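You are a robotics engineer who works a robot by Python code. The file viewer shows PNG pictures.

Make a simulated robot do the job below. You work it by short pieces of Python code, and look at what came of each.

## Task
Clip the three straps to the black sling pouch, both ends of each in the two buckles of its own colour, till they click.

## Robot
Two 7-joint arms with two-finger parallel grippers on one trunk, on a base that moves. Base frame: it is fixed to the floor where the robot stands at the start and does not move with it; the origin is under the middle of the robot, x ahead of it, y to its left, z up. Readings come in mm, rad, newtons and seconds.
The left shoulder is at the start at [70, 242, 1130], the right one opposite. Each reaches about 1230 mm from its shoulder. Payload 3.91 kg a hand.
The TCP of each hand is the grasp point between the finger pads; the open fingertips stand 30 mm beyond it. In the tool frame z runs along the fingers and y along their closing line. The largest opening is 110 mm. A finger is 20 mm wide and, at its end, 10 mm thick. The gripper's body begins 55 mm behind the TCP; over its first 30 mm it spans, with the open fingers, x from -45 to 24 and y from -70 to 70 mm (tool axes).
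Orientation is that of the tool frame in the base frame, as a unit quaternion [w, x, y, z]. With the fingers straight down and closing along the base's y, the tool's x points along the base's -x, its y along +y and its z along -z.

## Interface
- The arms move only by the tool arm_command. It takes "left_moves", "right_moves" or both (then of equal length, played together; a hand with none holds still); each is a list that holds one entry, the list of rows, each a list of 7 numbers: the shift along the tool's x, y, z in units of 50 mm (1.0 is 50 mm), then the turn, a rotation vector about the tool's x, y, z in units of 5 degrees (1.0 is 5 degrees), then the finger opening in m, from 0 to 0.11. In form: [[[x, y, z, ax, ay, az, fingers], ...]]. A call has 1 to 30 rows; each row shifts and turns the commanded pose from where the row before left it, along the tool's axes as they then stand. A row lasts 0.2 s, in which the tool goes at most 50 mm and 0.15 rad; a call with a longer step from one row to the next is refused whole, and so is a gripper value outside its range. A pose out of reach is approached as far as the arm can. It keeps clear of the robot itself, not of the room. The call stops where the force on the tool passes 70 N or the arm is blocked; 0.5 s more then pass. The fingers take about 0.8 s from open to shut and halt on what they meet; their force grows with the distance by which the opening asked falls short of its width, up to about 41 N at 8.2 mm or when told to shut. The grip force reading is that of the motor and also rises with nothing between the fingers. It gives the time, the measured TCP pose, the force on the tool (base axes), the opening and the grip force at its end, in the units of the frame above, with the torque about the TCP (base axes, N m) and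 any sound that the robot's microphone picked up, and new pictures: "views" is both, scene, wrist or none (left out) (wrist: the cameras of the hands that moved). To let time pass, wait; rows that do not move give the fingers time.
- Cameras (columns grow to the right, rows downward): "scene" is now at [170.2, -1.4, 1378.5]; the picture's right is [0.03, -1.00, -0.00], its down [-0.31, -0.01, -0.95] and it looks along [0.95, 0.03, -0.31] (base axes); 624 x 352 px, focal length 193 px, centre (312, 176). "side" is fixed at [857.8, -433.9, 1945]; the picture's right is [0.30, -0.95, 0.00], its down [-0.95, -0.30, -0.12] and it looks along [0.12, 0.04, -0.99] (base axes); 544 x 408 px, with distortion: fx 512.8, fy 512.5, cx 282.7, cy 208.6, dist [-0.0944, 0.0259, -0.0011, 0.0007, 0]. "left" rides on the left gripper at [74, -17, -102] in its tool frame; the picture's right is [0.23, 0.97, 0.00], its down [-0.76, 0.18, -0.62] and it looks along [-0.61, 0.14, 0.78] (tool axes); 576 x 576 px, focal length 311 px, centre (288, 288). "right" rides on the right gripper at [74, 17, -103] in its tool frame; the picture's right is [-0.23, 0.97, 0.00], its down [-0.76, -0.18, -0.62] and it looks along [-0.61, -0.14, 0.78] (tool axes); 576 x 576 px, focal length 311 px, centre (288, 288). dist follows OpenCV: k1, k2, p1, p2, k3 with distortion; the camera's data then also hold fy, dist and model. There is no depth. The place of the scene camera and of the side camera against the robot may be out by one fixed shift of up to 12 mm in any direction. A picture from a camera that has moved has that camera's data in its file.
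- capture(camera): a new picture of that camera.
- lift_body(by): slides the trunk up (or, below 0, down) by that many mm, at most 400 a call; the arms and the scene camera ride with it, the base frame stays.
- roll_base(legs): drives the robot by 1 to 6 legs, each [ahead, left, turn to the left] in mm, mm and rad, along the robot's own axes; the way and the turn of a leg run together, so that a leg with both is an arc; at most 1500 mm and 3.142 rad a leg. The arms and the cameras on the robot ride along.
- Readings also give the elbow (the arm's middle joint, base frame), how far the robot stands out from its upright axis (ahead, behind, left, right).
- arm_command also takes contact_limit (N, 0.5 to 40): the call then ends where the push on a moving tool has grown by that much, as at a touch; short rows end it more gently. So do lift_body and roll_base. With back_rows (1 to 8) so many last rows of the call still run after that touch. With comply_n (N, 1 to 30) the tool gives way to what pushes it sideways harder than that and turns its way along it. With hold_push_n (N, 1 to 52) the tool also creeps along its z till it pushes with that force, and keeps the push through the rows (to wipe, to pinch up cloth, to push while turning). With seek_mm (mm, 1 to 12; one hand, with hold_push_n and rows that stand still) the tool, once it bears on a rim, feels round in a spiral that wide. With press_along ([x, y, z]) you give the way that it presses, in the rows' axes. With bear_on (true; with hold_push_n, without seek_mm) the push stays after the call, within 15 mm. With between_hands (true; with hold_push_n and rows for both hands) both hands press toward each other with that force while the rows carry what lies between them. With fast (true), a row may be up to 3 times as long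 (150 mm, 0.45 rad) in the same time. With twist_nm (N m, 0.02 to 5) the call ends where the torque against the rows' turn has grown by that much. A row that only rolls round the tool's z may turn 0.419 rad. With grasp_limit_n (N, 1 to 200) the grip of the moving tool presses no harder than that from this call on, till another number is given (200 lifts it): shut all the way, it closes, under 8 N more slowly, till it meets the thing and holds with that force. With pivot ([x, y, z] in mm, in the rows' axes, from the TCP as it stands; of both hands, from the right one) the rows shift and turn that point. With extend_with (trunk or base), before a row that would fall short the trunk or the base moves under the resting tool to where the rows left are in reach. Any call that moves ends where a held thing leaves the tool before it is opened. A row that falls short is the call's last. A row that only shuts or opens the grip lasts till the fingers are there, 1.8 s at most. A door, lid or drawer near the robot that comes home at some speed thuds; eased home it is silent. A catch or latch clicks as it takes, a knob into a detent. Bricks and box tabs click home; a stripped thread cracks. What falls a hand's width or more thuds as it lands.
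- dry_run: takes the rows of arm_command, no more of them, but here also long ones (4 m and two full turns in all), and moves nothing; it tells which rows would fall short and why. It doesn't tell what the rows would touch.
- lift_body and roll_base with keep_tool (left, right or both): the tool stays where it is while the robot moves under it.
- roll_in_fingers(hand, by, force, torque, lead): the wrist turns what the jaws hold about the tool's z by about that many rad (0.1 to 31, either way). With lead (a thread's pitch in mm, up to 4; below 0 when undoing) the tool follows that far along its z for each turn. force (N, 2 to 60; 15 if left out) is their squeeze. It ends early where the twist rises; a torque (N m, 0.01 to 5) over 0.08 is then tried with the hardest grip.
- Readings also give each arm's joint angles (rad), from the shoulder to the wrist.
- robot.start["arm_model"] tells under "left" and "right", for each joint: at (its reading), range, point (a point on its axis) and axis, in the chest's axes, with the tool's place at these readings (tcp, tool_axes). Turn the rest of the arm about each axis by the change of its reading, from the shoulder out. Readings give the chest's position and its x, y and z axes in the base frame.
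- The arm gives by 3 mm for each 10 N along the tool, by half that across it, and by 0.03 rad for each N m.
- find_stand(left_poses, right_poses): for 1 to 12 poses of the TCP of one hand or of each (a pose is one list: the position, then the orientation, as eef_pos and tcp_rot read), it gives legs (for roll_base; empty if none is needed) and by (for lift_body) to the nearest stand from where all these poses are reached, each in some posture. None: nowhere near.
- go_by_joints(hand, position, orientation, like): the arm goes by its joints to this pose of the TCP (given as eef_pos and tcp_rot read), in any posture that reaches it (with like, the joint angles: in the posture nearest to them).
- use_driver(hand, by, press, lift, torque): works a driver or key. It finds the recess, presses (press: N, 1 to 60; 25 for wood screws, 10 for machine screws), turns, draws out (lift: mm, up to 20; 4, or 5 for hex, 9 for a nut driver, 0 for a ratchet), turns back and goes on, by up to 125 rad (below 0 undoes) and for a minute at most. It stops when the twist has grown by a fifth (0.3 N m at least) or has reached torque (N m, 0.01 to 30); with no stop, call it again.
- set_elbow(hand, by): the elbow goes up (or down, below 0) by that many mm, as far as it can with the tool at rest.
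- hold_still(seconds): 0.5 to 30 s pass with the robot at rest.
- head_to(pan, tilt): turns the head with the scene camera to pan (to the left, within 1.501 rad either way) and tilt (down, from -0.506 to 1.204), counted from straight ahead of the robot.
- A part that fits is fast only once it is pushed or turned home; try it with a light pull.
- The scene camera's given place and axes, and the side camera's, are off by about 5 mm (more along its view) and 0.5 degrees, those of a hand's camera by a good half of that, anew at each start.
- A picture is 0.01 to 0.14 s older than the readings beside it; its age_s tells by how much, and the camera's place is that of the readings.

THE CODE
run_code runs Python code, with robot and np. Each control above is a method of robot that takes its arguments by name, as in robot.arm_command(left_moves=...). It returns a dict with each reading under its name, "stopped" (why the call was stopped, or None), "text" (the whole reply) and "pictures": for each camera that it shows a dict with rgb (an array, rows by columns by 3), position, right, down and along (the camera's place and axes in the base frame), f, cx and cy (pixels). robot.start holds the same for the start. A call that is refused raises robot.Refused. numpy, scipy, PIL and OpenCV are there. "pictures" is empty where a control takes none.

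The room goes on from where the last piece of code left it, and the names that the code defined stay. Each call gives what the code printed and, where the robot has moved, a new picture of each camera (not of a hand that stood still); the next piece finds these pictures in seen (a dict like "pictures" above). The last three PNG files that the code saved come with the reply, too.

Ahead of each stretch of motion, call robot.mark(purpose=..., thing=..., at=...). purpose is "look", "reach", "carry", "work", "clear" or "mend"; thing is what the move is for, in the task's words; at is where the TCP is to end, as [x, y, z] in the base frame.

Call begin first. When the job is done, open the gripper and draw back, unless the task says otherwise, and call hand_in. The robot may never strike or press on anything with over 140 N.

Request:
begin()

```text
The code runs in /workdir/runs/start0.
t: 0.0
left_eef_pos: [861.2, 31.5, 1096.3]
left_tcp_rot: [-0.001, 0.0, 1.0, 0.001]
left_force: [-0.5, 0.7, 0.3]
left_ft_torque: [0.02, -0.02, -0.01]
left_grip_width: 109.9
left_gripper_force: 0.1
left_joint angles: [1.445, 0.361, -1.054, 1.461, 1.379, -2.016, 1.025]
left_elbow: [584.4, 402.0, 1085.0]
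right_eef_pos: [559.2, -454.8, 1068.9]
right_tcp_rot: [-0.001, 0.001, 1.0, 0.001]
right_force: [-0.6, 0.2, -1.1]
right_ft_torque: [0.02, 0.01, 0.01]
right_grip_width: 109.9
right_gripper_force: 0.0
right_joint angles: [-0.161, 2.0, 0.229, 2.199, 1.941, -1.361, 0.674]
right_elbow: [141.3, -730.7, 1355.5]
trunk travel left (down, up): [-575.0, 365.0]
robot x, y, heading: [-2.6, -0.9, 0.004]
stands out: [926.0, 270.0, 498.0, 834.0]
chest position: [10.6, -3.6, 1128.4]
chest axes: [[1.0, 0.0, -0.0088], [0.0, 1.0, 0.0031], [0.0088, -0.0031, 1.0]]
head pan, tilt: [0.026, 0.307]
at 0 s; pictures: scene, right, left, side
```

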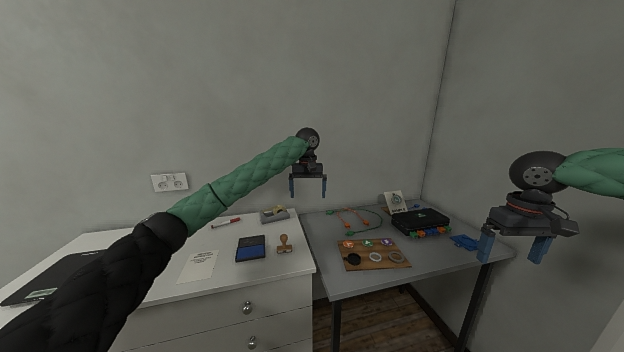

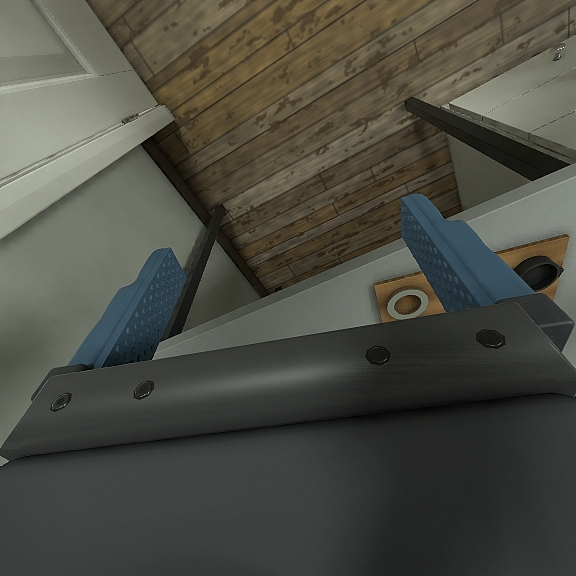

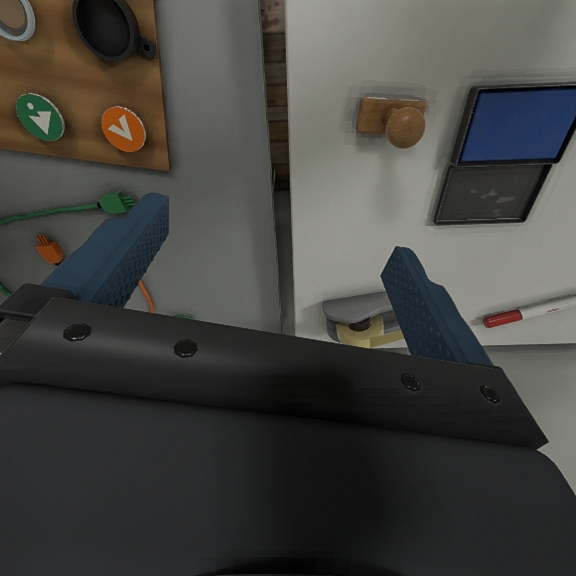

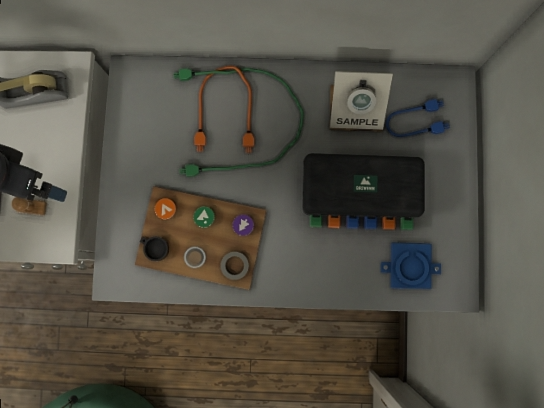

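```python
from PIL import Image
import cv2, json
print(robot.start.keys())
for k,v in robot.start['pictures'].items():
    print(k,{a:(b if a!='rgb' else b.shape) for a,b in v.items()})
print(robot.start['arm_model'])
def up(img,box,s,name):
    x0,y0,x1,y1=box
    im=cv2.resize(img[y0:y1,x0:x1],None,fx=s,fy=s,interpolation=cv2.INTER_CUBIC)
    Image.fromarray(im).save(name)
P=robot.start['pictures']
up(P['side']['rgb'],(150,40,490,310),4,'a.png')
up(P['scene']['rgb'],(290,170,530,310),5,'b.png')
```

```text
dict_keys(['stopped', 'text', 't', 'left_eef_pos', 'left_tcp_rot', 'left_force', 'left_ft_torque', 'left_grip_width', 'left_gripper_force', 'left_joint angles', 'left_elbow', 'right_eef_pos', 'right_tcp_rot', 'right_force', 'right_ft_torque', 'right_grip_width', 'right_gripper_force', 'right_joint angles', 'right_elbow', 'trunk travel left (down, up)', 'robot x, y, heading', 'stands out', 'chest position', 'chest axes', 'head pan, tilt', 'pictures', 'arm_model'])
scene {'position': array([ 170.2,   -1.4, 1378.5]), 'right': array([ 0.0265, -0.9996, -0.0033]), 'down': array([-0.3108, -0.0051, -0.9504]), 'along': array([ 0.9501,  0.0262, -0.3109]), 'f': 192.9, 'cx': 312.0, 'cy': 176.0, 'age_s': 0.037, 'rgb': (352, 624, 3)}
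right {'position': array([ 485.8, -436.7, 1170.5]), 'right': array([0.2265, 0.974 , 0.0018]), 'down': array([ 0.7617, -0.1784,  0.6229]), 'along': array([ 0.607 , -0.1397, -0.7823]), 'f': 310.6, 'cx': 288.0, 'cy': 288.0, 'age_s': 0.04, 'rgb': (576, 576, 3)}
left {'position': array([ 789.3,   14.5, 1200.1]), 'right': array([-2.297e-01,  9.733e-01,  6.000e-04]), 'down': array([0.7616, 0.1794, 0.6228]), 'along': array([ 0.606 ,  0.1435, -0.7823]), 'f': 310.6, 'cx': 288.0, 'cy': 288.0, 'age_s': 0.019, 'rgb': (576, 576, 3)}
side {'position': array([ 857.8, -433.9, 1945. ]), 'right': array([ 0.2999, -0.954 ,  0.    ]), 'down': array([-0.947 , -0.2977, -0.1208]), 'along': array([ 0.1152,  0.0362, -0.9927]), 'f': 512.8, 'cx': 282.7, 'cy': 208.6, 'fy': 512.5, 'dist': array([-0.0944,  0.0259, -0.0011,  0.0007,  0.    ]), 'model': 'radial', 'age_s': 0.017, 'rgb': (408, 544, 3)}
{'left': {'at': [1.44566, 0.36128, -1.05488, 1.46119, 1.37951, -2.01603, 1.02468], 'range': [[-1.15192, 2.96706], [-0.40143, 2.56563], [-2.56563, 2.56563], [0.03491, 2.51327], [-2.86234, 2.86234], [-2.00713, 2.00713], [-3.00197, 3.00197]], 'point': [[60.1, 159.3, 0.8], [60.1, 246.0, 0.5], [210.8, 303.2, -17.3], [576.0, 406.8, -41.9], [682.7, 300.3, 22.9], [839.5, 39.3, 172.9], [840.4, 39.0, 117.9]], 'axis': [[0.0, -1.0, 0.0031], [0.1161, 0.003, 0.9932], [-0.9291, -0.3531, 0.1097], [0.0722, -0.4642, -0.8828], [-0.4621, 0.7688, -0.442], [-0.854, -0.5201, -0.0117], [-0.0166, 0.0046, 0.9999]], 'slides': [False, False, False, False, False, False, False], 'tcp': [842.7, 38.4, -17.1], 'tool_axes': [[-0.9999, -0.0009, -0.0165], [-0.0008, 1.0, -0.0046], [0.0166, -0.0046, -0.9999]]}, 'right': {'at': [-0.16057, 1.9998, 0.22777, 2.19946, 1.94028, -1.36083, 0.67422], 'range': [[-1.15192, 2.96706], [-0.40143, 2.56563], [-2.56563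, 2.56563], [0.03491, 2.51327], [-2.86234, 2.86234], [-2.00713, 2.00713], [-3.00197, 3.00197]], 'point': [[60.1, -152.4, 1.7], [60.1, -239.0, 2.0], [70.3, -386.4, 69.2], [131.0, -726.6, 228.0], [277.1, -654.4, 209.9], [537.4, -447.3, 142.4], [538.4, -447.5, 87.4]], 'axis': [[0.0, -1.0, 0.0031], [-0.9885, 0.0005, 0.1513], [0.0629, -0.9081, 0.414], [-0.0892, 0.4081, 0.9086], [0.767, 0.6102, -0.1987], [0.6248, -0.7806, 0.0145], [0.0168, -0.0052, -0.9998]], 'slides': [False, False, False, False, False, False, False], 'tcp': [540.6, -448.2, -47.6], 'tool_axes': [[-0.9999, -0.0008, -0.0168], [-0.0007, 1.0, -0.0052], [0.0168, -0.0052, -0.9998]]}}
at 0 s; pictures: a.png, b.png
```

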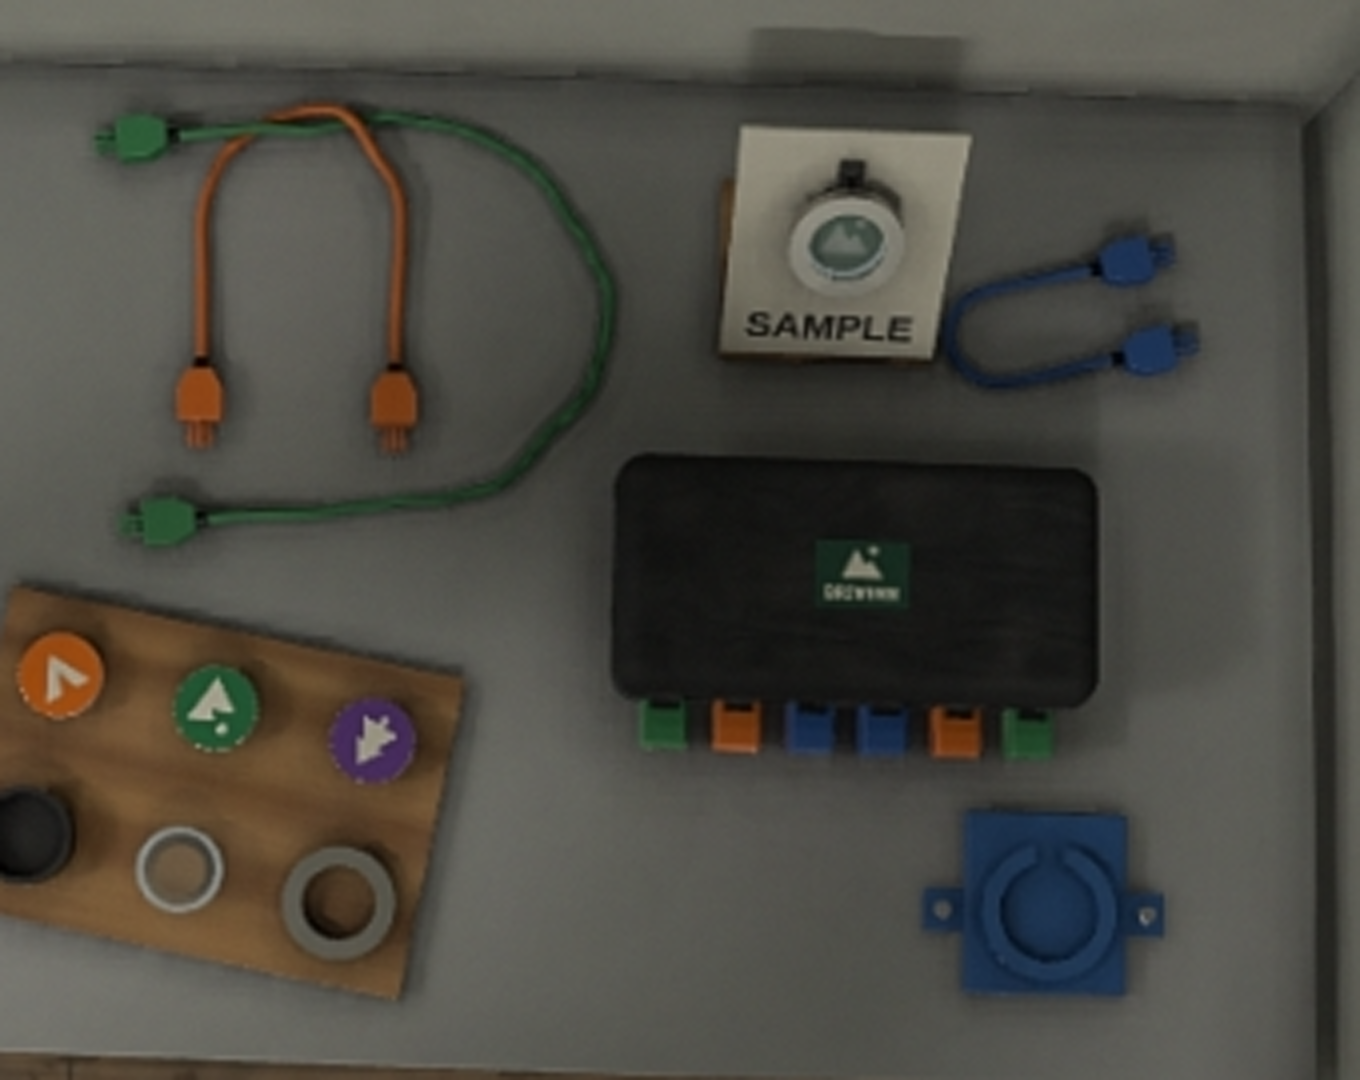

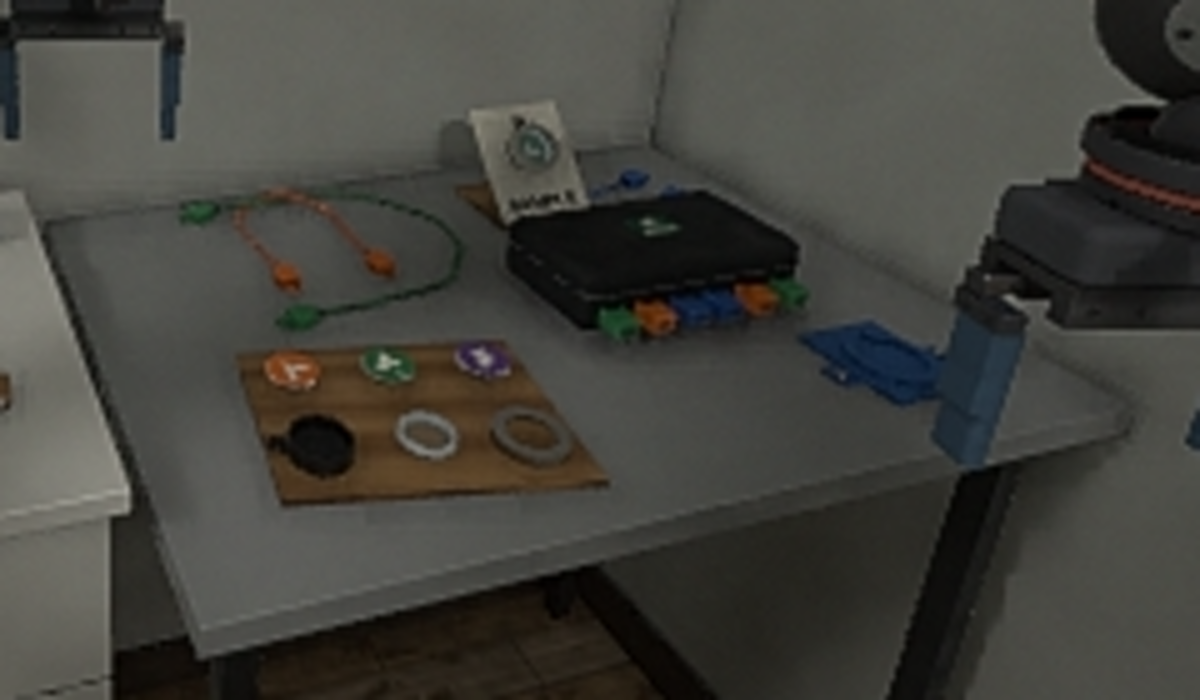

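```python
from scipy.spatial.transform import Rotation as Rot
np.set_printoptions(precision=2,suppress=True,linewidth=150)
def ray(c,u,v):
    if 'dist' in c:
        K=np.array([[c['f'],0,c['cx']],[0,c['fy'],c['cy']],[0,0,1.]])
        p=cv2.undistortPoints(np.array([[[u,v]]],float),K,np.array(c['dist']))[0,0]
    else:
        p=np.array([(u-c['cx'])/c['f'],(v-c['cy'])/c['f']])
    d=p[0]*np.array(c['right'])+p[1]*np.array(c['down'])+np.array(c['along'])
    return np.array(c['position'],float),d/np.linalg.norm(d)
def proj(c,X):
    X=np.asarray(X,float)-c['position']
    x,y,z=X@c['right'],X@c['down'],X@c['along']
    x=x/z;y=y/z
    if 'dist' in c:
        k1,k2,p1,p2,k3=c['dist'];r2=x*x+y*y;s=1+k1*r2+k2*r2**2+k3*r2**3
        x,y=x*s+2*p1*x*y+p2*(r2+2*x*x),y*s+p1*(r2+2*y*y)+2*p2*x*y
    return np.stack([c['cx']+c['f']*x,c['cy']+c.get('fy',c['f'])*y],-1)
def onz(c,u,v,z):
    o,d=ray(c,u,v);return o+d*(z-o[2])/d[2]
def tri(obs):
    A=np.zeros((3,3));b=np.zeros(3);R=[]
    for c,u,v in obs:
        o,d=ray(c,u,v);M=np.eye(3)-np.outer(d,d);A+=M;b+=M@o;R.append((o,M))
    X=np.linalg.solve(A,b)
    return X,[round(float(np.linalg.norm(M@(X-o))),1) for o,M in R]
P0=P
S=P['side'];C=P['scene'];L=P['left'];Rr=P['right']
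def sa(x,y): return (S,150+(x+.5)/4-.5,40+(y+.5)/4-.5)
def sb(x,y): return (C,290+(x+.5)/5-.5,170+(y+.5)/5-.5)
for n,a,b in [('board FR',(402,998),(608,484)),('board BR',(463,678),(505,340)),('board BL',(14,585),(237,355)),('orange disc',(60,675),(292,370)),('green disc',(217,708),(387,365)),
  ('logo',(862,573),(655,225)),('green buckle L',(663,725),(618,320)),('green buckle R',(1028,733),(790,291)),('orange plug L',(199,395),(286,273)),('orange plug R',(394,397),(379,261)),('green plug near',(165,521),(300,317)),('green plug far',(140,138),(200,211)),('blue far',(1127,260),(633,178)),('card TL',(742,127),(470,110)),('card TR',(972,135),(553,101)),('table BR',(1305,122),(650,146))]:
    print(n,*tri([sa(*a),sb(*b)]))
print(tri([sa(60,675),(L,124,129)]),tri([sa(217,708),(L,40,117)]),tri([sa(165,521),(L,113,203)]),tri([sa(199,395),(L,51,253)]),tri([sa(14,585),(L,170,171)]))
up(L['rgb'],(0,150,240,350),5,'a.png')
up(S['rgb'],(165,55,275,105),12,'b.png')
```

```text
board FR [ 797.4  -377.16  797.4 ] [0.1, 0.1]
board BR [ 976.54 -357.35  803.19] [2.0, 2.0]
board BL [951.33 -96.64 800.32] [1.5, 1.5]
orange disc [ 909.92 -142.2   815.5 ] [1.0, 1.0]
green disc [ 919.28 -230.97  814.73] [0.0, 0.0]
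logo [1087.84 -546.67  867.62] [1.0, 1.0]
green buckle L [ 984.18 -469.13  820.98] [0.7, 0.7]
green buckle R [1039.25 -665.12  820.88] [1.4, 1.4]
orange plug L [1086.9  -162.91  805.28] [0.9, 0.9]
orange plug R [1119.34 -270.09  801.96] [1.7, 1.7]
green plug near [1012.32 -166.73  801.06] [0.6, 0.6]
green plug far [1223.32  -78.84  804.77] [0.2, 0.2]
blue far [1326.01 -649.24  803.4 ] [0.4, 0.4]
card TL [1289.05 -414.42  913.  ] [0.2, 0.2]
card TR [1323.28 -531.15  911.64] [0.7, 0.7]
table BR [1445.95 -731.82  794.42] [0.7, 0.7]
(array([ 907.72, -143.73,  821.33]), [2.5, 2.5]) (array([ 916.77, -232.62,  819.41]), [2.4, 2.4]) (array([1008.39, -170.05,  809.88]), [3.4, 3.4]) (array([1051.57, -196.04,  902.28]), [18.7, 18.7]) (array([949.12, -98.28, 806.12]), [2.6, 2.6])
at 0 s; pictures: a.png, b.png
```

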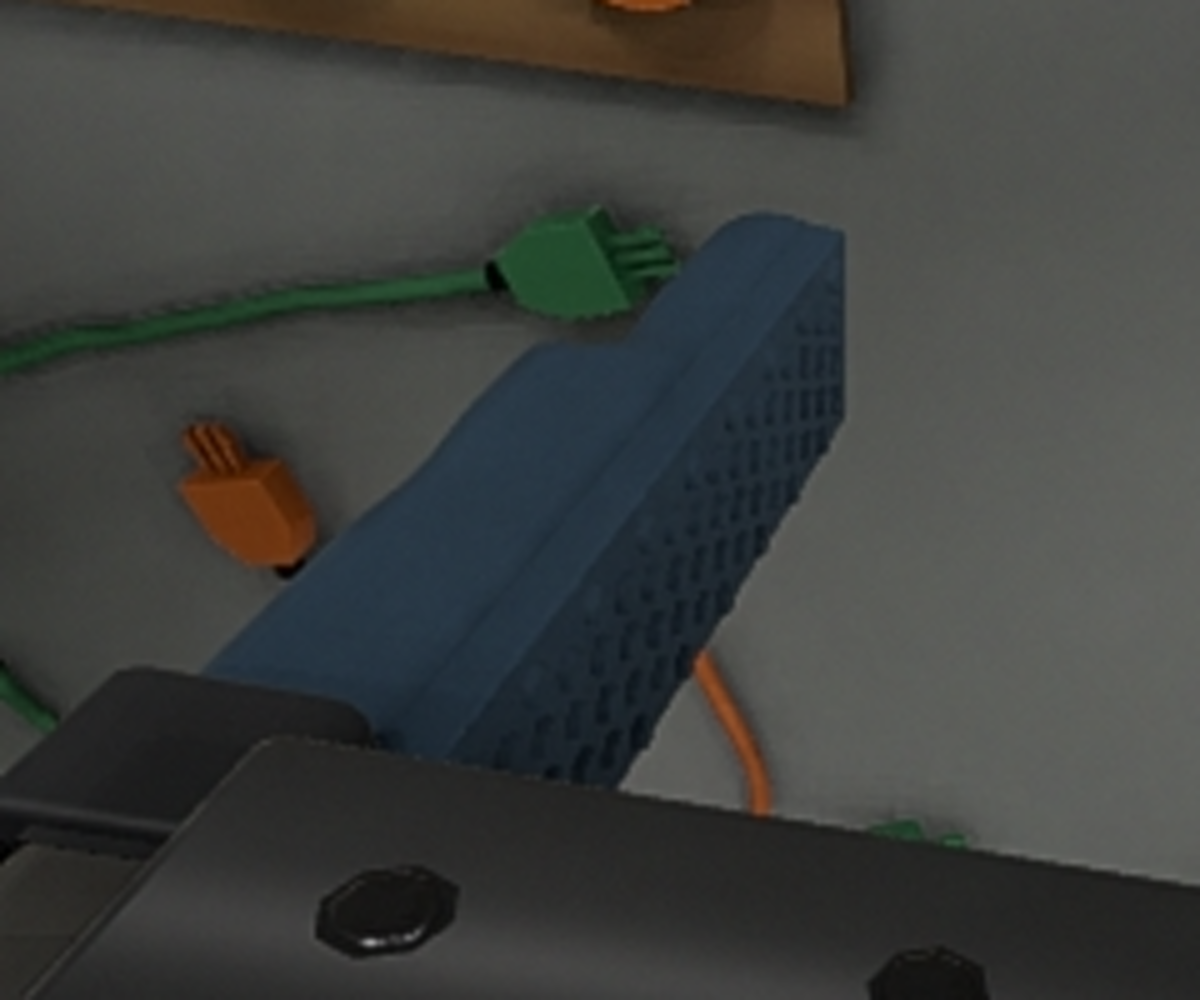

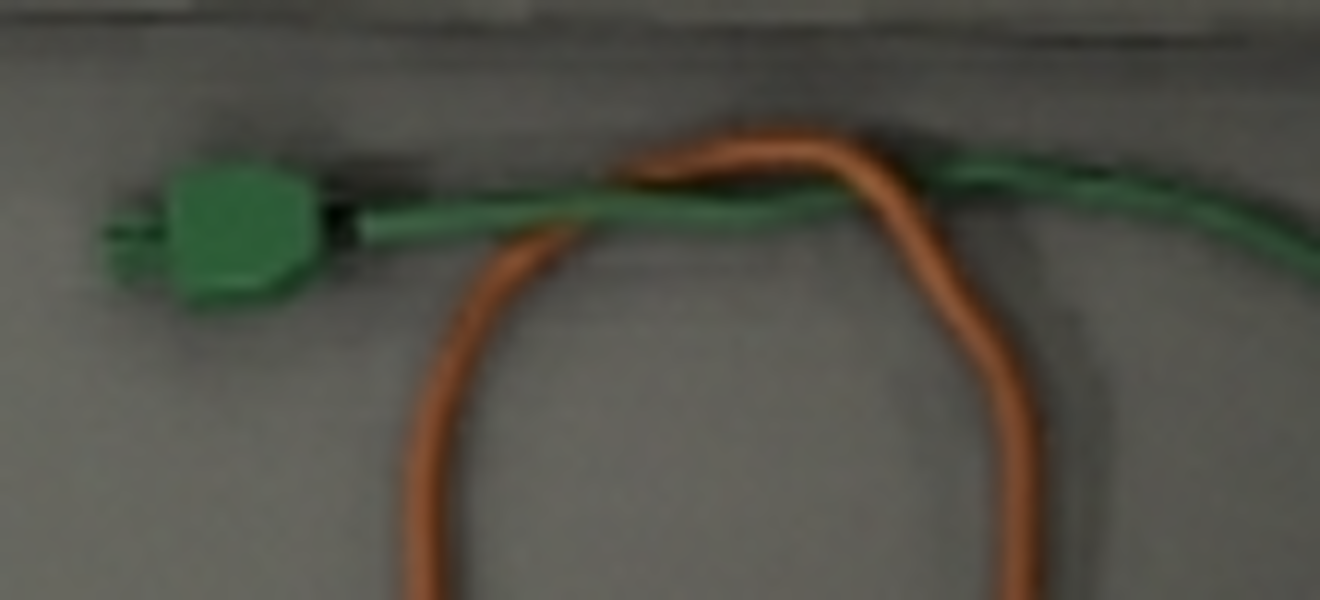

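```python
ZT=796
for n,p in [('FL',(92,300)),('FR',(481,311)),('BL',(110,55)),('BR',(476,68))]:
    print(n,onz(S,*p,ZT))
a=onz(S,92,300,ZT);b=onz(S,481,311,ZT)
print(np.degrees(np.arctan2(*(b-a)[[1,0]])))
a=onz(S,110,55,ZT);b=onz(S,476,68,ZT)
print(np.degrees(np.arctan2(*(b-a)[[1,0]])))
a=onz(*sa(663,750),830);b=onz(*sa(1028,758),830)
print(a,b,np.degrees(np.arctan2(*(b-a)[[1,0]])),np.linalg.norm(b-a)/5)
TH=np.radians(15.8)
ea=np.array([np.cos(TH),np.sin(TH),0]);el=np.array([-np.sin(TH),np.cos(TH),0]);ez=np.array([0,0,1.])
def T2B(a,l,z): return a*ea+l*el+z*ez
def B2T(X): X=np.asarray(X,float);return np.array([X@ea,X@el,X@ez])
from PIL import ImageDraw
def ortho(c,z,a0,a1,l0,l1,s,name,grid=50):
    aa=np.arange(a1,a0,-1/s);ll=np.arange(l1,l0,-1/s)
    A,Lg=np.meshgrid(aa,ll,indexing='ij')
    X=A[...,None]*ea+Lg[...,None]*el+z*ez
    uv=proj(c,X).astype(np.float32)
    im=cv2.remap(c['rgb'],uv[...,0],uv[...,1],cv2.INTER_CUBIC)
    im=(255*(im/255.)**0.7).astype(np.uint8)
    I=Image.fromarray(im);D=ImageDraw.Draw(I,'RGBA')
    if grid:
        for a in np.arange(np.ceil(a0/grid)*grid,a1,grid):
            y=(a1-a)*s;D.line([(0,y),(I.width,y)],fill=(255,255,0,60));D.text((2,y),str(int(a)),fill=(255,255,0))
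        for l in np.arange(np.ceil(l0/grid)*grid,l1,grid):
            x=(l1-l)*s;D.line([(x,0),(x,I.height)],fill=(255,255,0,60));D.text((x+2,2),str(int(l)),fill=(255,255,0))
    if name: I.save(name)
    return I
ortho(S,805,550,1300,-1200,-150,1.4,'a.png')
```

```text
FL [665.04 -45.38 796.  ]
FR [ 903.44 -885.37  796.  ]
BL [1219.88  112.51  796.  ]
BR [1450.79 -729.84  796.  ]
-74.15548186401733
-74.67035019387001
[ 969.7  -473.47  830.  ] [1025.3  -665.89  830.  ] -73.88373902506733 40.05934642955937
at 0 s; pictures: a.png
```

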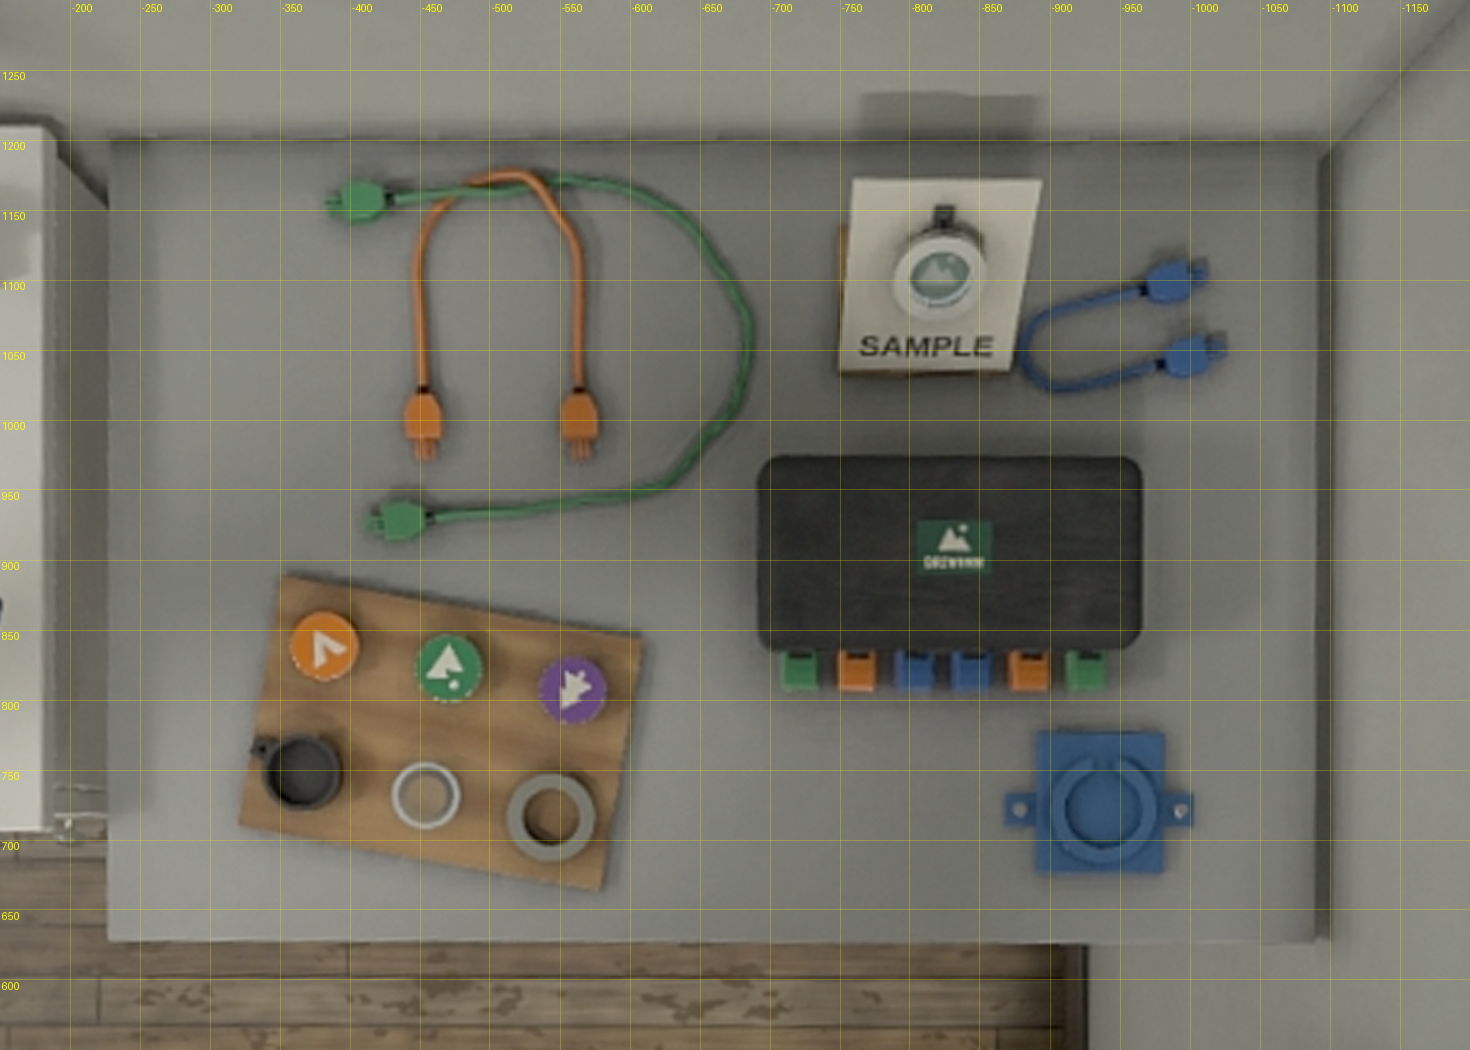

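```python
AM=robot.start['arm_model']
ST=dict(robot.start)
def q2R(q): return Rot.from_quat([q[1],q[2],q[3],q[0]]).as_matrix()
def R2q(R):
    q=Rot.from_matrix(R).as_quat();return [float(q[3]),float(q[0]),float(q[1]),float(q[2])]
R0=np.diag([-1.,1,-1])
def Rz(d): return Rot.from_euler('z',d,degrees=True).as_matrix()
def Ry(d): return Rot.from_euler('y',d,degrees=True).as_matrix()
def Rx(d): return Rot.from_euler('x',d,degrees=True).as_matrix()
def ori(yaw,pitch=0,roll=0):
    # yaw in table axes: direction of tool -x ; pitch>0: fingers point ahead (nose up)
    return Rz(np.degrees(TH)+yaw)@Ry(-pitch)@Rx(roll)@R0
def ypr(R):
    e=Rot.from_matrix(Rz(-np.degrees(TH))@R@R0.T).as_euler('ZYX',degrees=True);return np.array([e[0],-e[1],e[2]])
def fk(h,q):
    m=AM[h];R=np.eye(3);t=np.zeros(3);pts=[]
    for i in range(7):
        p=np.array(m['point'][i]);ax=np.array(m['axis'][i]);ax=ax/np.linalg.norm(ax)
        pts.append(R@p+t)
        Ri=Rot.from_rotvec(ax*(q[i]-m['at'][i])).as_matrix()
        t=t+R@(p-Ri@p);R=R@Ri
    return R@np.array(m['tcp'])+t,R@np.array(m['tool_axes']).T,np.array(pts)
for h in ('left','right'):
    p,R,pts=fk(h,ST[h+'_joint angles']);CA=np.array(ST['chest axes']).T
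    print(h,CA@p+ST['chest position'],CA.T@p+ST['chest position'],ST[h+'_eef_pos'],CA@pts[3]+ST['chest position'],ST[h+'_elbow'])
def pose(X,R): return [float(x) for x in X]+R2q(R)
rp=[pose(T2B(1047,-997,830),ori(-75)),pose(T2B(1047,-950,1220),ori(-75)),pose(T2B(770,-915,842),ori(0)),pose(T2B(770,-715,842),ori(0)),pose(T2B(1003,-563,830),ori(180)),pose(T2B(930,-435,830),ori(90))]
lp=[pose(T2B(910,-780,897),ori(-90))]
print(robot.find_stand(left_poses=lp,right_poses=rp))
r=robot.dry_run(right_moves=[[[-6,0,0,0,0,0,0.11]]])
print(r)
up(Rr['rgb'],(0,0,288,288),4,'a.png')
up(S['rgb'],(330,270,544,408),5,'b.png')
```

```text
left [ 853.25   34.78 1103.89] [ 853.55   34.67 1118.48] [861.2, 31.5, 1096.3] [ 586.24  403.2  1082.38] [584.4, 402.0, 1085.0]
right [ 550.99 -451.48 1075.09] [ 551.82 -451.77 1087.39] [559.2, -454.8, 1068.9] [ 143.71 -730.84 1353.1 ] [141.3, -730.7, 1355.5]
{'stopped': None, 'text': 'legs: [[450.0, -225.0, 0.0]]\nby: 0.0', 'legs': [[450.0, -225.0, 0.0]], 'by': 0.0, 'pictures': {}}
{'stopped': None, 'text': 'every row is in reach', 'every row is in reach': '', 'pictures': {}}
at 0 s; pictures: scene, side, a.png, b.png
```

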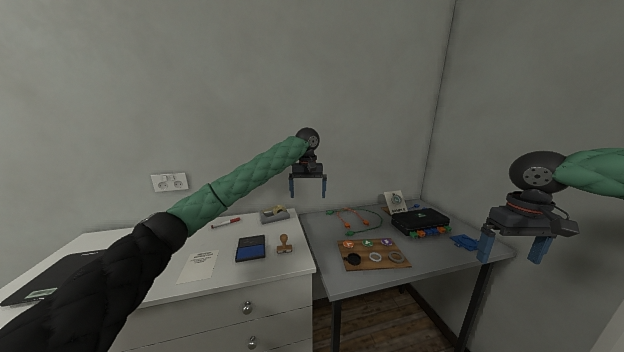

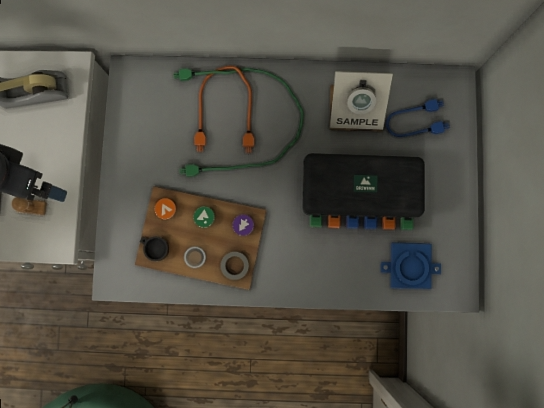

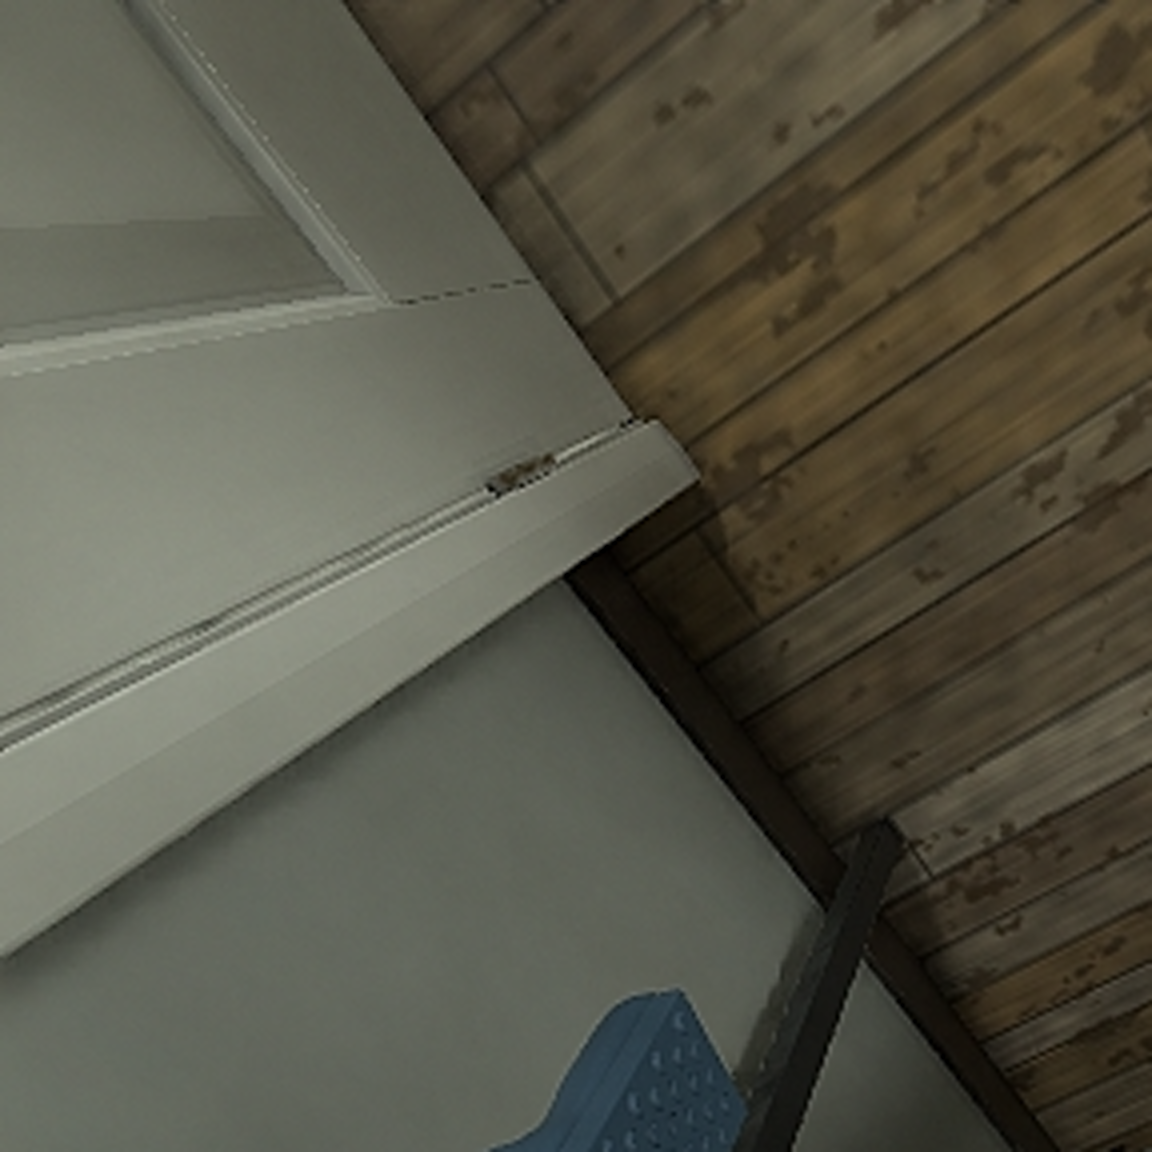

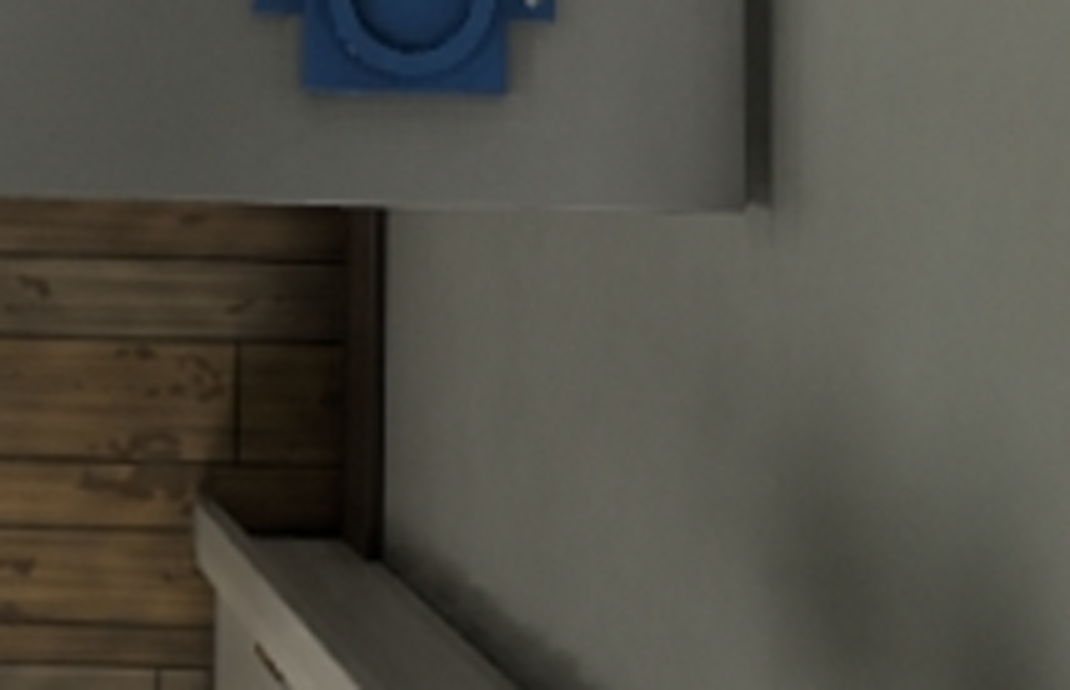

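```python
print('frame corner',B2T(onz(S,370,369,0)),B2T(onz(Rr,698/4,478/4,0)),B2T(onz(Rr,655/4,420/4,0)))
print('door foot',B2T(onz(Rr,345/4,2/4,0)),B2T(onz(Rr,540/4,283/4,0)))
print('skirting',B2T(onz(S,399,340,0)),B2T(onz(S,407,340,80)),B2T(onz(Rr,700/4,665/4,0)))
print('table leg R',B2T(onz(Rr,222,206,0)),'leg L',B2T(onz(Rr,408,101,0)))
print('corner of walls',B2T(tri([(S,476+5,66),(C,420,199)])[0]))
print('drawers front', B2T(tri([(S,83,262),(C,315,270)])[0]))
print('shoulder cap',B2T(onz(S,100,385,1400)))
for h in ('left','right'):
    p,R,pts=fk(h,ST[h+'_joint angles'])
    print(np.linalg.norm(pts[3]-pts[1]),np.linalg.norm(pts[5]-pts[3]),np.linalg.norm(p-pts[5]))
    print(fk(h,[0,0,0,0,0,0,0]))
```

```text
frame corner [ 350.88 -986.5     0.  ] [ 346.68 -984.8     0.  ] [ 297.19 -986.67    0.  ]
door foot [   3.21 -997.88    0.  ] [ 184.68 -999.83    0.  ]
skirting [  460.12 -1093.89     0.  ] [  470.8  -1104.68    80.  ] [  464.78 -1087.67     0.  ]
table leg R [  673.19 -1029.09     0.  ] leg L [ 673.06 -282.5     0.  ]
corner of walls [ 1206.64 -1115.34   784.51]
drawers front [ 714.75 -202.87  820.27]
shoulder cap [ 580.91 -462.39 1400.  ]
542.0398577686817 500.6271482948449 190.02907671830081
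(array([   70.75,   242.1 , -1229.47]), array([[-1.  ,  0.  ,  0.01],
       [-0.  ,  1.  , -0.  ],
       [-0.01, -0.  , -1.  ]]), array([[   60.1 ,   159.3 ,     0.8 ],
       [   60.07,   246.  ,     0.53],
       [   61.48,   245.43,  -161.64],
       [  101.84,   244.25,  -539.89],
       [   66.07,   243.82,  -700.04],
       [   69.01,   242.68, -1039.45],
       [   69.52,   242.48, -1094.45]]))
542.0853900880024 500.4965605043065 190.02907671547862
(array([   70.73,  -242.9 , -1227.91]), array([[-1.  ,  0.  ,  0.01],
       [ 0.  ,  1.  , -0.  ],
       [-0.01, -0.  , -1.  ]]), array([[   60.1 ,  -152.4 ,     1.7 ],
       [   60.09,  -239.  ,     2.  ],
       [   61.49,  -239.5 ,  -160.31],
       [  101.9 ,  -240.73,  -538.47],
       [   66.13,  -241.22,  -698.49],
       [   69.04,  -242.3 , -1037.89],
       [   69.63,  -242.46, -1092.9 ]]))
at 0 s; pictures: none, as the robot has not moved
```

```python
def upd(r,show=True):
    global ST
    for k,v in r.items():
        if k not in('pictures',): ST[k]=v
    if show:
        print('stopped:',r.get('stopped'),' t',r.get('t'))
        for h in('left','right'):
            if h+'_eef_pos' in r:
                print(h,'T',B2T(r[h+'_eef_pos']),'ypr',ypr(q2R(r[h+'_tcp_rot'])),'F',B2T(r[h+'_force']),'tq',B2T(r[h+'_ft_torque']),'w',r[h+'_grip_width'],'gf',r[h+'_gripper_force'],'\n   elbow',B2T(r[h+'_elbow']),'q',r[h+'_joint angles'])
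        known=('stopped','text','t','pictures','chest axes','head pan, tilt')
        print({k:v for k,v in r.items() if k not in known and not k.startswith(('left_','right_'))})
    return r
robot.mark(purpose='reach',thing='blue strap',at=[945,-385,1069])
r=upd(robot.roll_base(legs=[[330,-18,0.13]],keep_tool='left'))
print(r['text'])
```

```text
stopped: None  t 7.6
left T [ 836.59 -214.91 1096.9 ] ypr [-16.83   0.11   0.23] F [ 0.48 -0.14  0.  ] tq [-0.02  0.01  0.02] w 109.9 gf 0.0 
   elbow [ 956.55  218.92 1074.3 ] q [1.424, 0.374, -1.077, 2.168, 1.696, -2.016, 1.655]
right T [ 797.28 -627.8  1067.5 ] ypr [-9.15 -0.1   0.24] F [ 0.52  0.37 -0.5 ] tq [-0.    0.02 -0.01] w 109.9 gf 0.1 
   elbow [ 344.93 -832.99 1355.9 ] q [-0.169, 2.002, 0.229, 2.199, 1.937, -1.354, 0.674]
{'trunk travel left (down, up)': [-578.0, 362.0], 'robot x, y, heading': [331.0, 3.5, 0.116], 'stands out': [663.0, 270.0, 493.0, 834.0], 'chest position': [339.3, -1.6, 1132.8]}
t: 7.6
left_eef_pos: [863.5, 21.0, 1096.9]
left_tcp_rot: [0.001, 0.009, 1.0, 0.002]
left_force: [0.5, 0.0, 0.0]
left_ft_torque: [-0.02, 0.0, 0.02]
left_grip_width: 109.9
left_gripper_force: 0.0
left_joint angles: [1.424, 0.374, -1.077, 2.168, 1.696, -2.016, 1.655]
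left_elbow: [860.8, 471.1, 1074.3]
right_eef_pos: [938.1, -387.0, 1067.5]
right_tcp_rot: [-0.001, -0.058, 0.998, 0.002]
right_force: [0.4, 0.5, -0.5]
right_ft_torque: [-0.01, 0.02, -0.01]
right_grip_width: 109.9
right_gripper_force: 0.1
right_joint angles: [-0.169, 2.002, 0.229, 2.199, 1.937, -1.354, 0.674]
right_elbow: [558.7, -707.6, 1355.9]
trunk travel left (down, up): [-578.0, 362.0]
robot x, y, heading: [331.0, 3.5, 0.116]
stands out: [663.0, 270.0, 493.0, 834.0]
chest position: [339.3, -1.6, 1132.8]
chest axes: [[0.9934, 0.1144, -0.0077], [-0.1144, 0.9934, 0.0034], [0.0081, -0.0025, 1.0]]
head pan, tilt: [0.026, 0.307]
at 8 s; pictures: scene, right, left, side
```

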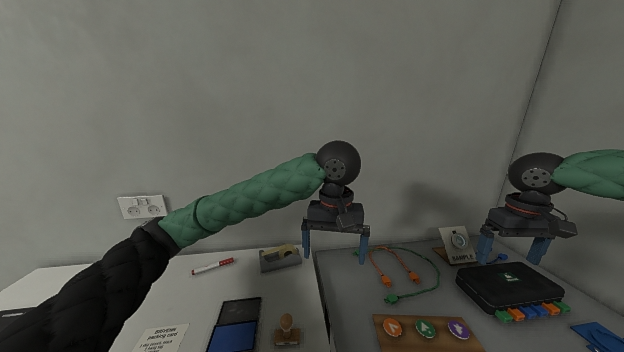

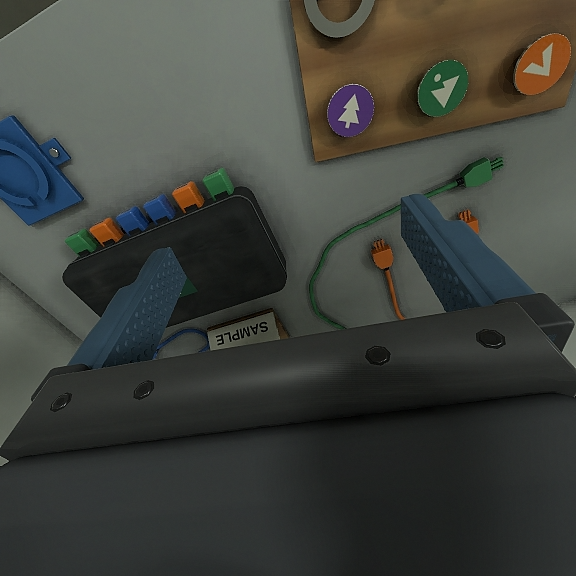

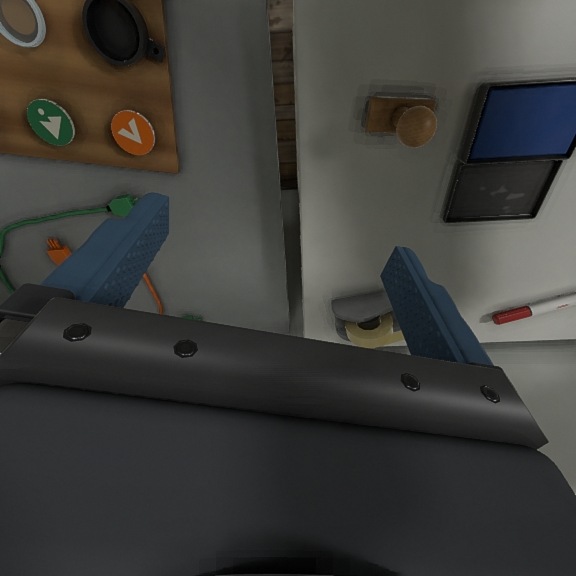

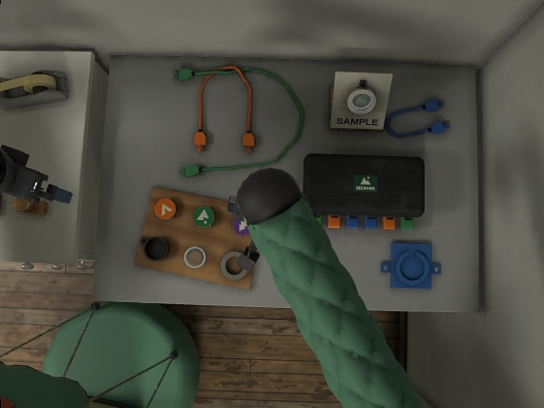

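```python
from scipy.interpolate import CubicSpline, PchipInterpolator
P1={k:v for k,v in seen.items()}
WID={'left':0.11,'right':0.11}
def cur(h): return np.array(ST[h+'_eef_pos'],float),q2R(ST[h+'_tcp_rot'])
def curT(h):
    p,R=cur(h);return np.r_[B2T(p),ypr(R)]
def sample(h,wps,vmax=42,wmax=7.5,n=None,start=None,ramp=2.5):
    # wps: rows of [a,l,z,yaw,pitch,roll(,width)] in table axes
    s0=list(curT(h) if start is None else start)+[WID[h]]
    W=[s0]
    for w in wps:
        w=list(w)
        if len(w)==6: w=w+[W[-1][6]]
        W.append(w)
    W=np.array(W,float)
    d=np.maximum(np.linalg.norm(np.diff(W[:,:3],axis=0),axis=1)/vmax,np.linalg.norm(np.diff(W[:,3:6],axis=0),axis=1)/wmax)
    s=np.r_[0,np.cumsum(np.maximum(d,1e-3))]
    f=PchipInterpolator(s,W) if len(W)>2 else (lambda x: W[0]+np.outer(x/s[-1],W[1]-W[0]))
    ss=np.linspace(0,s[-1],600);Q=f(ss)
    c=np.r_[0,np.cumsum(np.maximum(np.maximum(np.linalg.norm(np.diff(Q[:,:3],axis=0),axis=1)/vmax,np.linalg.norm(np.diff(Q[:,3:6],axis=0),axis=1)/wmax),1e-9))]
    N=n or max(1,int(np.ceil(c[-1]+min(ramp,c[-1]))))
    t=(np.arange(N)+.5);v=np.minimum(1,np.minimum(t,N-t)/ramp);u=np.cumsum(v)/v.sum()*c[-1]
    return f(np.interp(u,c,ss)),W[0]
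def torows(Q,q0):
    p=T2B(*q0[:3]);R=ori(*q0[3:6]);rows=[]
    for q in Q:
        p2=T2B(*q[:3]);R2=ori(*q[3:6])
        rows.append([float(x) for x in np.r_[R.T@(p2-p)/50,np.degrees(Rot.from_matrix(R.T@R2).as_rotvec())/5,np.clip(q[6],0,.11)]])
        p,R=p2,R2
    return rows
def unwrap_start(h,y):
    s=curT(h);s[3]+=360*np.round((y-s[3])/360);return s
YAW={'left':-16,'right':-9}
def plan(h,wps,**k):
    Q,q0=sample(h,wps,start=unwrap_start(h,YAW[h]),**k);return torows(Q,q0),Q
def go(h,wps,dry=False,vmax=42,wmax=7.5,n=None,ramp=2.5,tail=0,show=True,**kw):
    rows,Q=plan(h,wps,vmax=vmax,wmax=wmax,n=n,ramp=ramp)
    rows+= [[0,0,0,0,0,0,rows[-1][6]]]*tail
    if dry:
        print(len(rows),robot.dry_run(**{h+'_moves':[rows]})['text']);return
    r=robot.arm_command(**{h+'_moves':[rows]},**kw)
    WID[h]=rows[-1][6];upd(r,False);YAW[h]=unwrap_start(h,Q[-1][3])[3] if not r['stopped'] else unwrap_start(h,(YAW[h]+Q[-1][3])/2)[3]
    if show: rep(r,h)
    return r
def rep(r,*hs):
    print('stopped:',r.get('stopped'),'t',r.get('t'))
    for h in hs:
        print(' ',h,'T',curT(h),'F',B2T(r[h+'_force']),'tq',B2T(r[h+'_ft_torque']),'w',r[h+'_grip_width'],'gf',r[h+'_gripper_force'],'\n    elbow',B2T(r[h+'_elbow']),'q',r[h+'_joint angles'])
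    known=('stopped','text','t','pictures','chest axes','head pan, tilt','trunk travel left (down, up)','robot x, y, heading','stands out','chest position')
    ex={k:v for k,v in r.items() if k not in known and not k.startswith(('left_','right_'))}
    if ex: print('  extra',ex)
for n,p in [('near',(1152,352)),('near tip',(1196,340)),('near rear',(1118,360)),('far',(1127,260))]:
    print(n,B2T(onz(*sa(*p),810)))
wp=[[1040,-990,935,-75,0,0,0.044]]
go('right',wp,dry=True)
go('right',wp+[[1044,-993,828,-75,0,0]],dry=True)
```

```text
near [1042.74 -997.31  810.  ]
near tip [ 1050.83 -1023.15   810.  ]
near rear [1037.28 -977.44  810.  ]
far [1097.15 -983.56  810.  ]
14 every row is in reach
17 every row is in reach
at 8 s; pictures: scene, side
```

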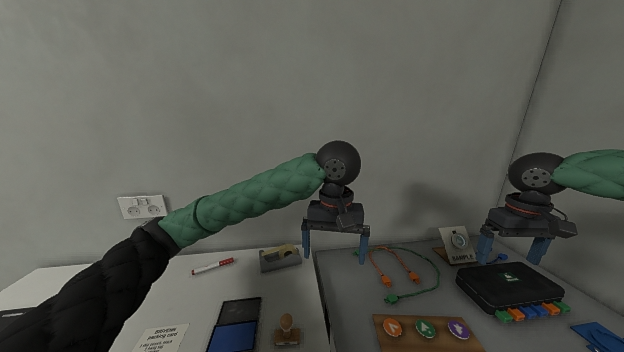

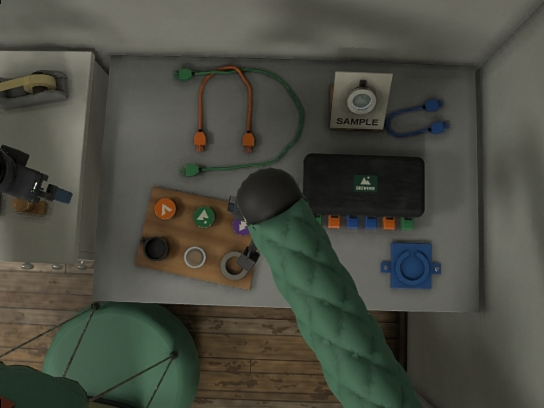

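```python
robot.mark(purpose='reach',thing='blue strap, first end',at=list(T2B(1043,-997,830)))
r=go('right',[[1040,-988,935,-74,0,0,0.044]])
```

```text
stopped: None t 11.6
  right T [1036.16 -986.08  939.2   -73.95    0.06   -0.1 ] F [-0.76 -0.1  -0.2 ] tq [ 0.01 -0.01 -0.02] w 45.0 gf 0.1 
    elbow [ 587.55 -796.78 1298.3 ] q [-0.986, 2.244, 0.405, 1.068, 2.25, -1.197, 0.962]
  extra {"right joints allow a turn about the tool's z of": [2.269, -4.014]}
at 12 s; pictures: scene, right, side
```

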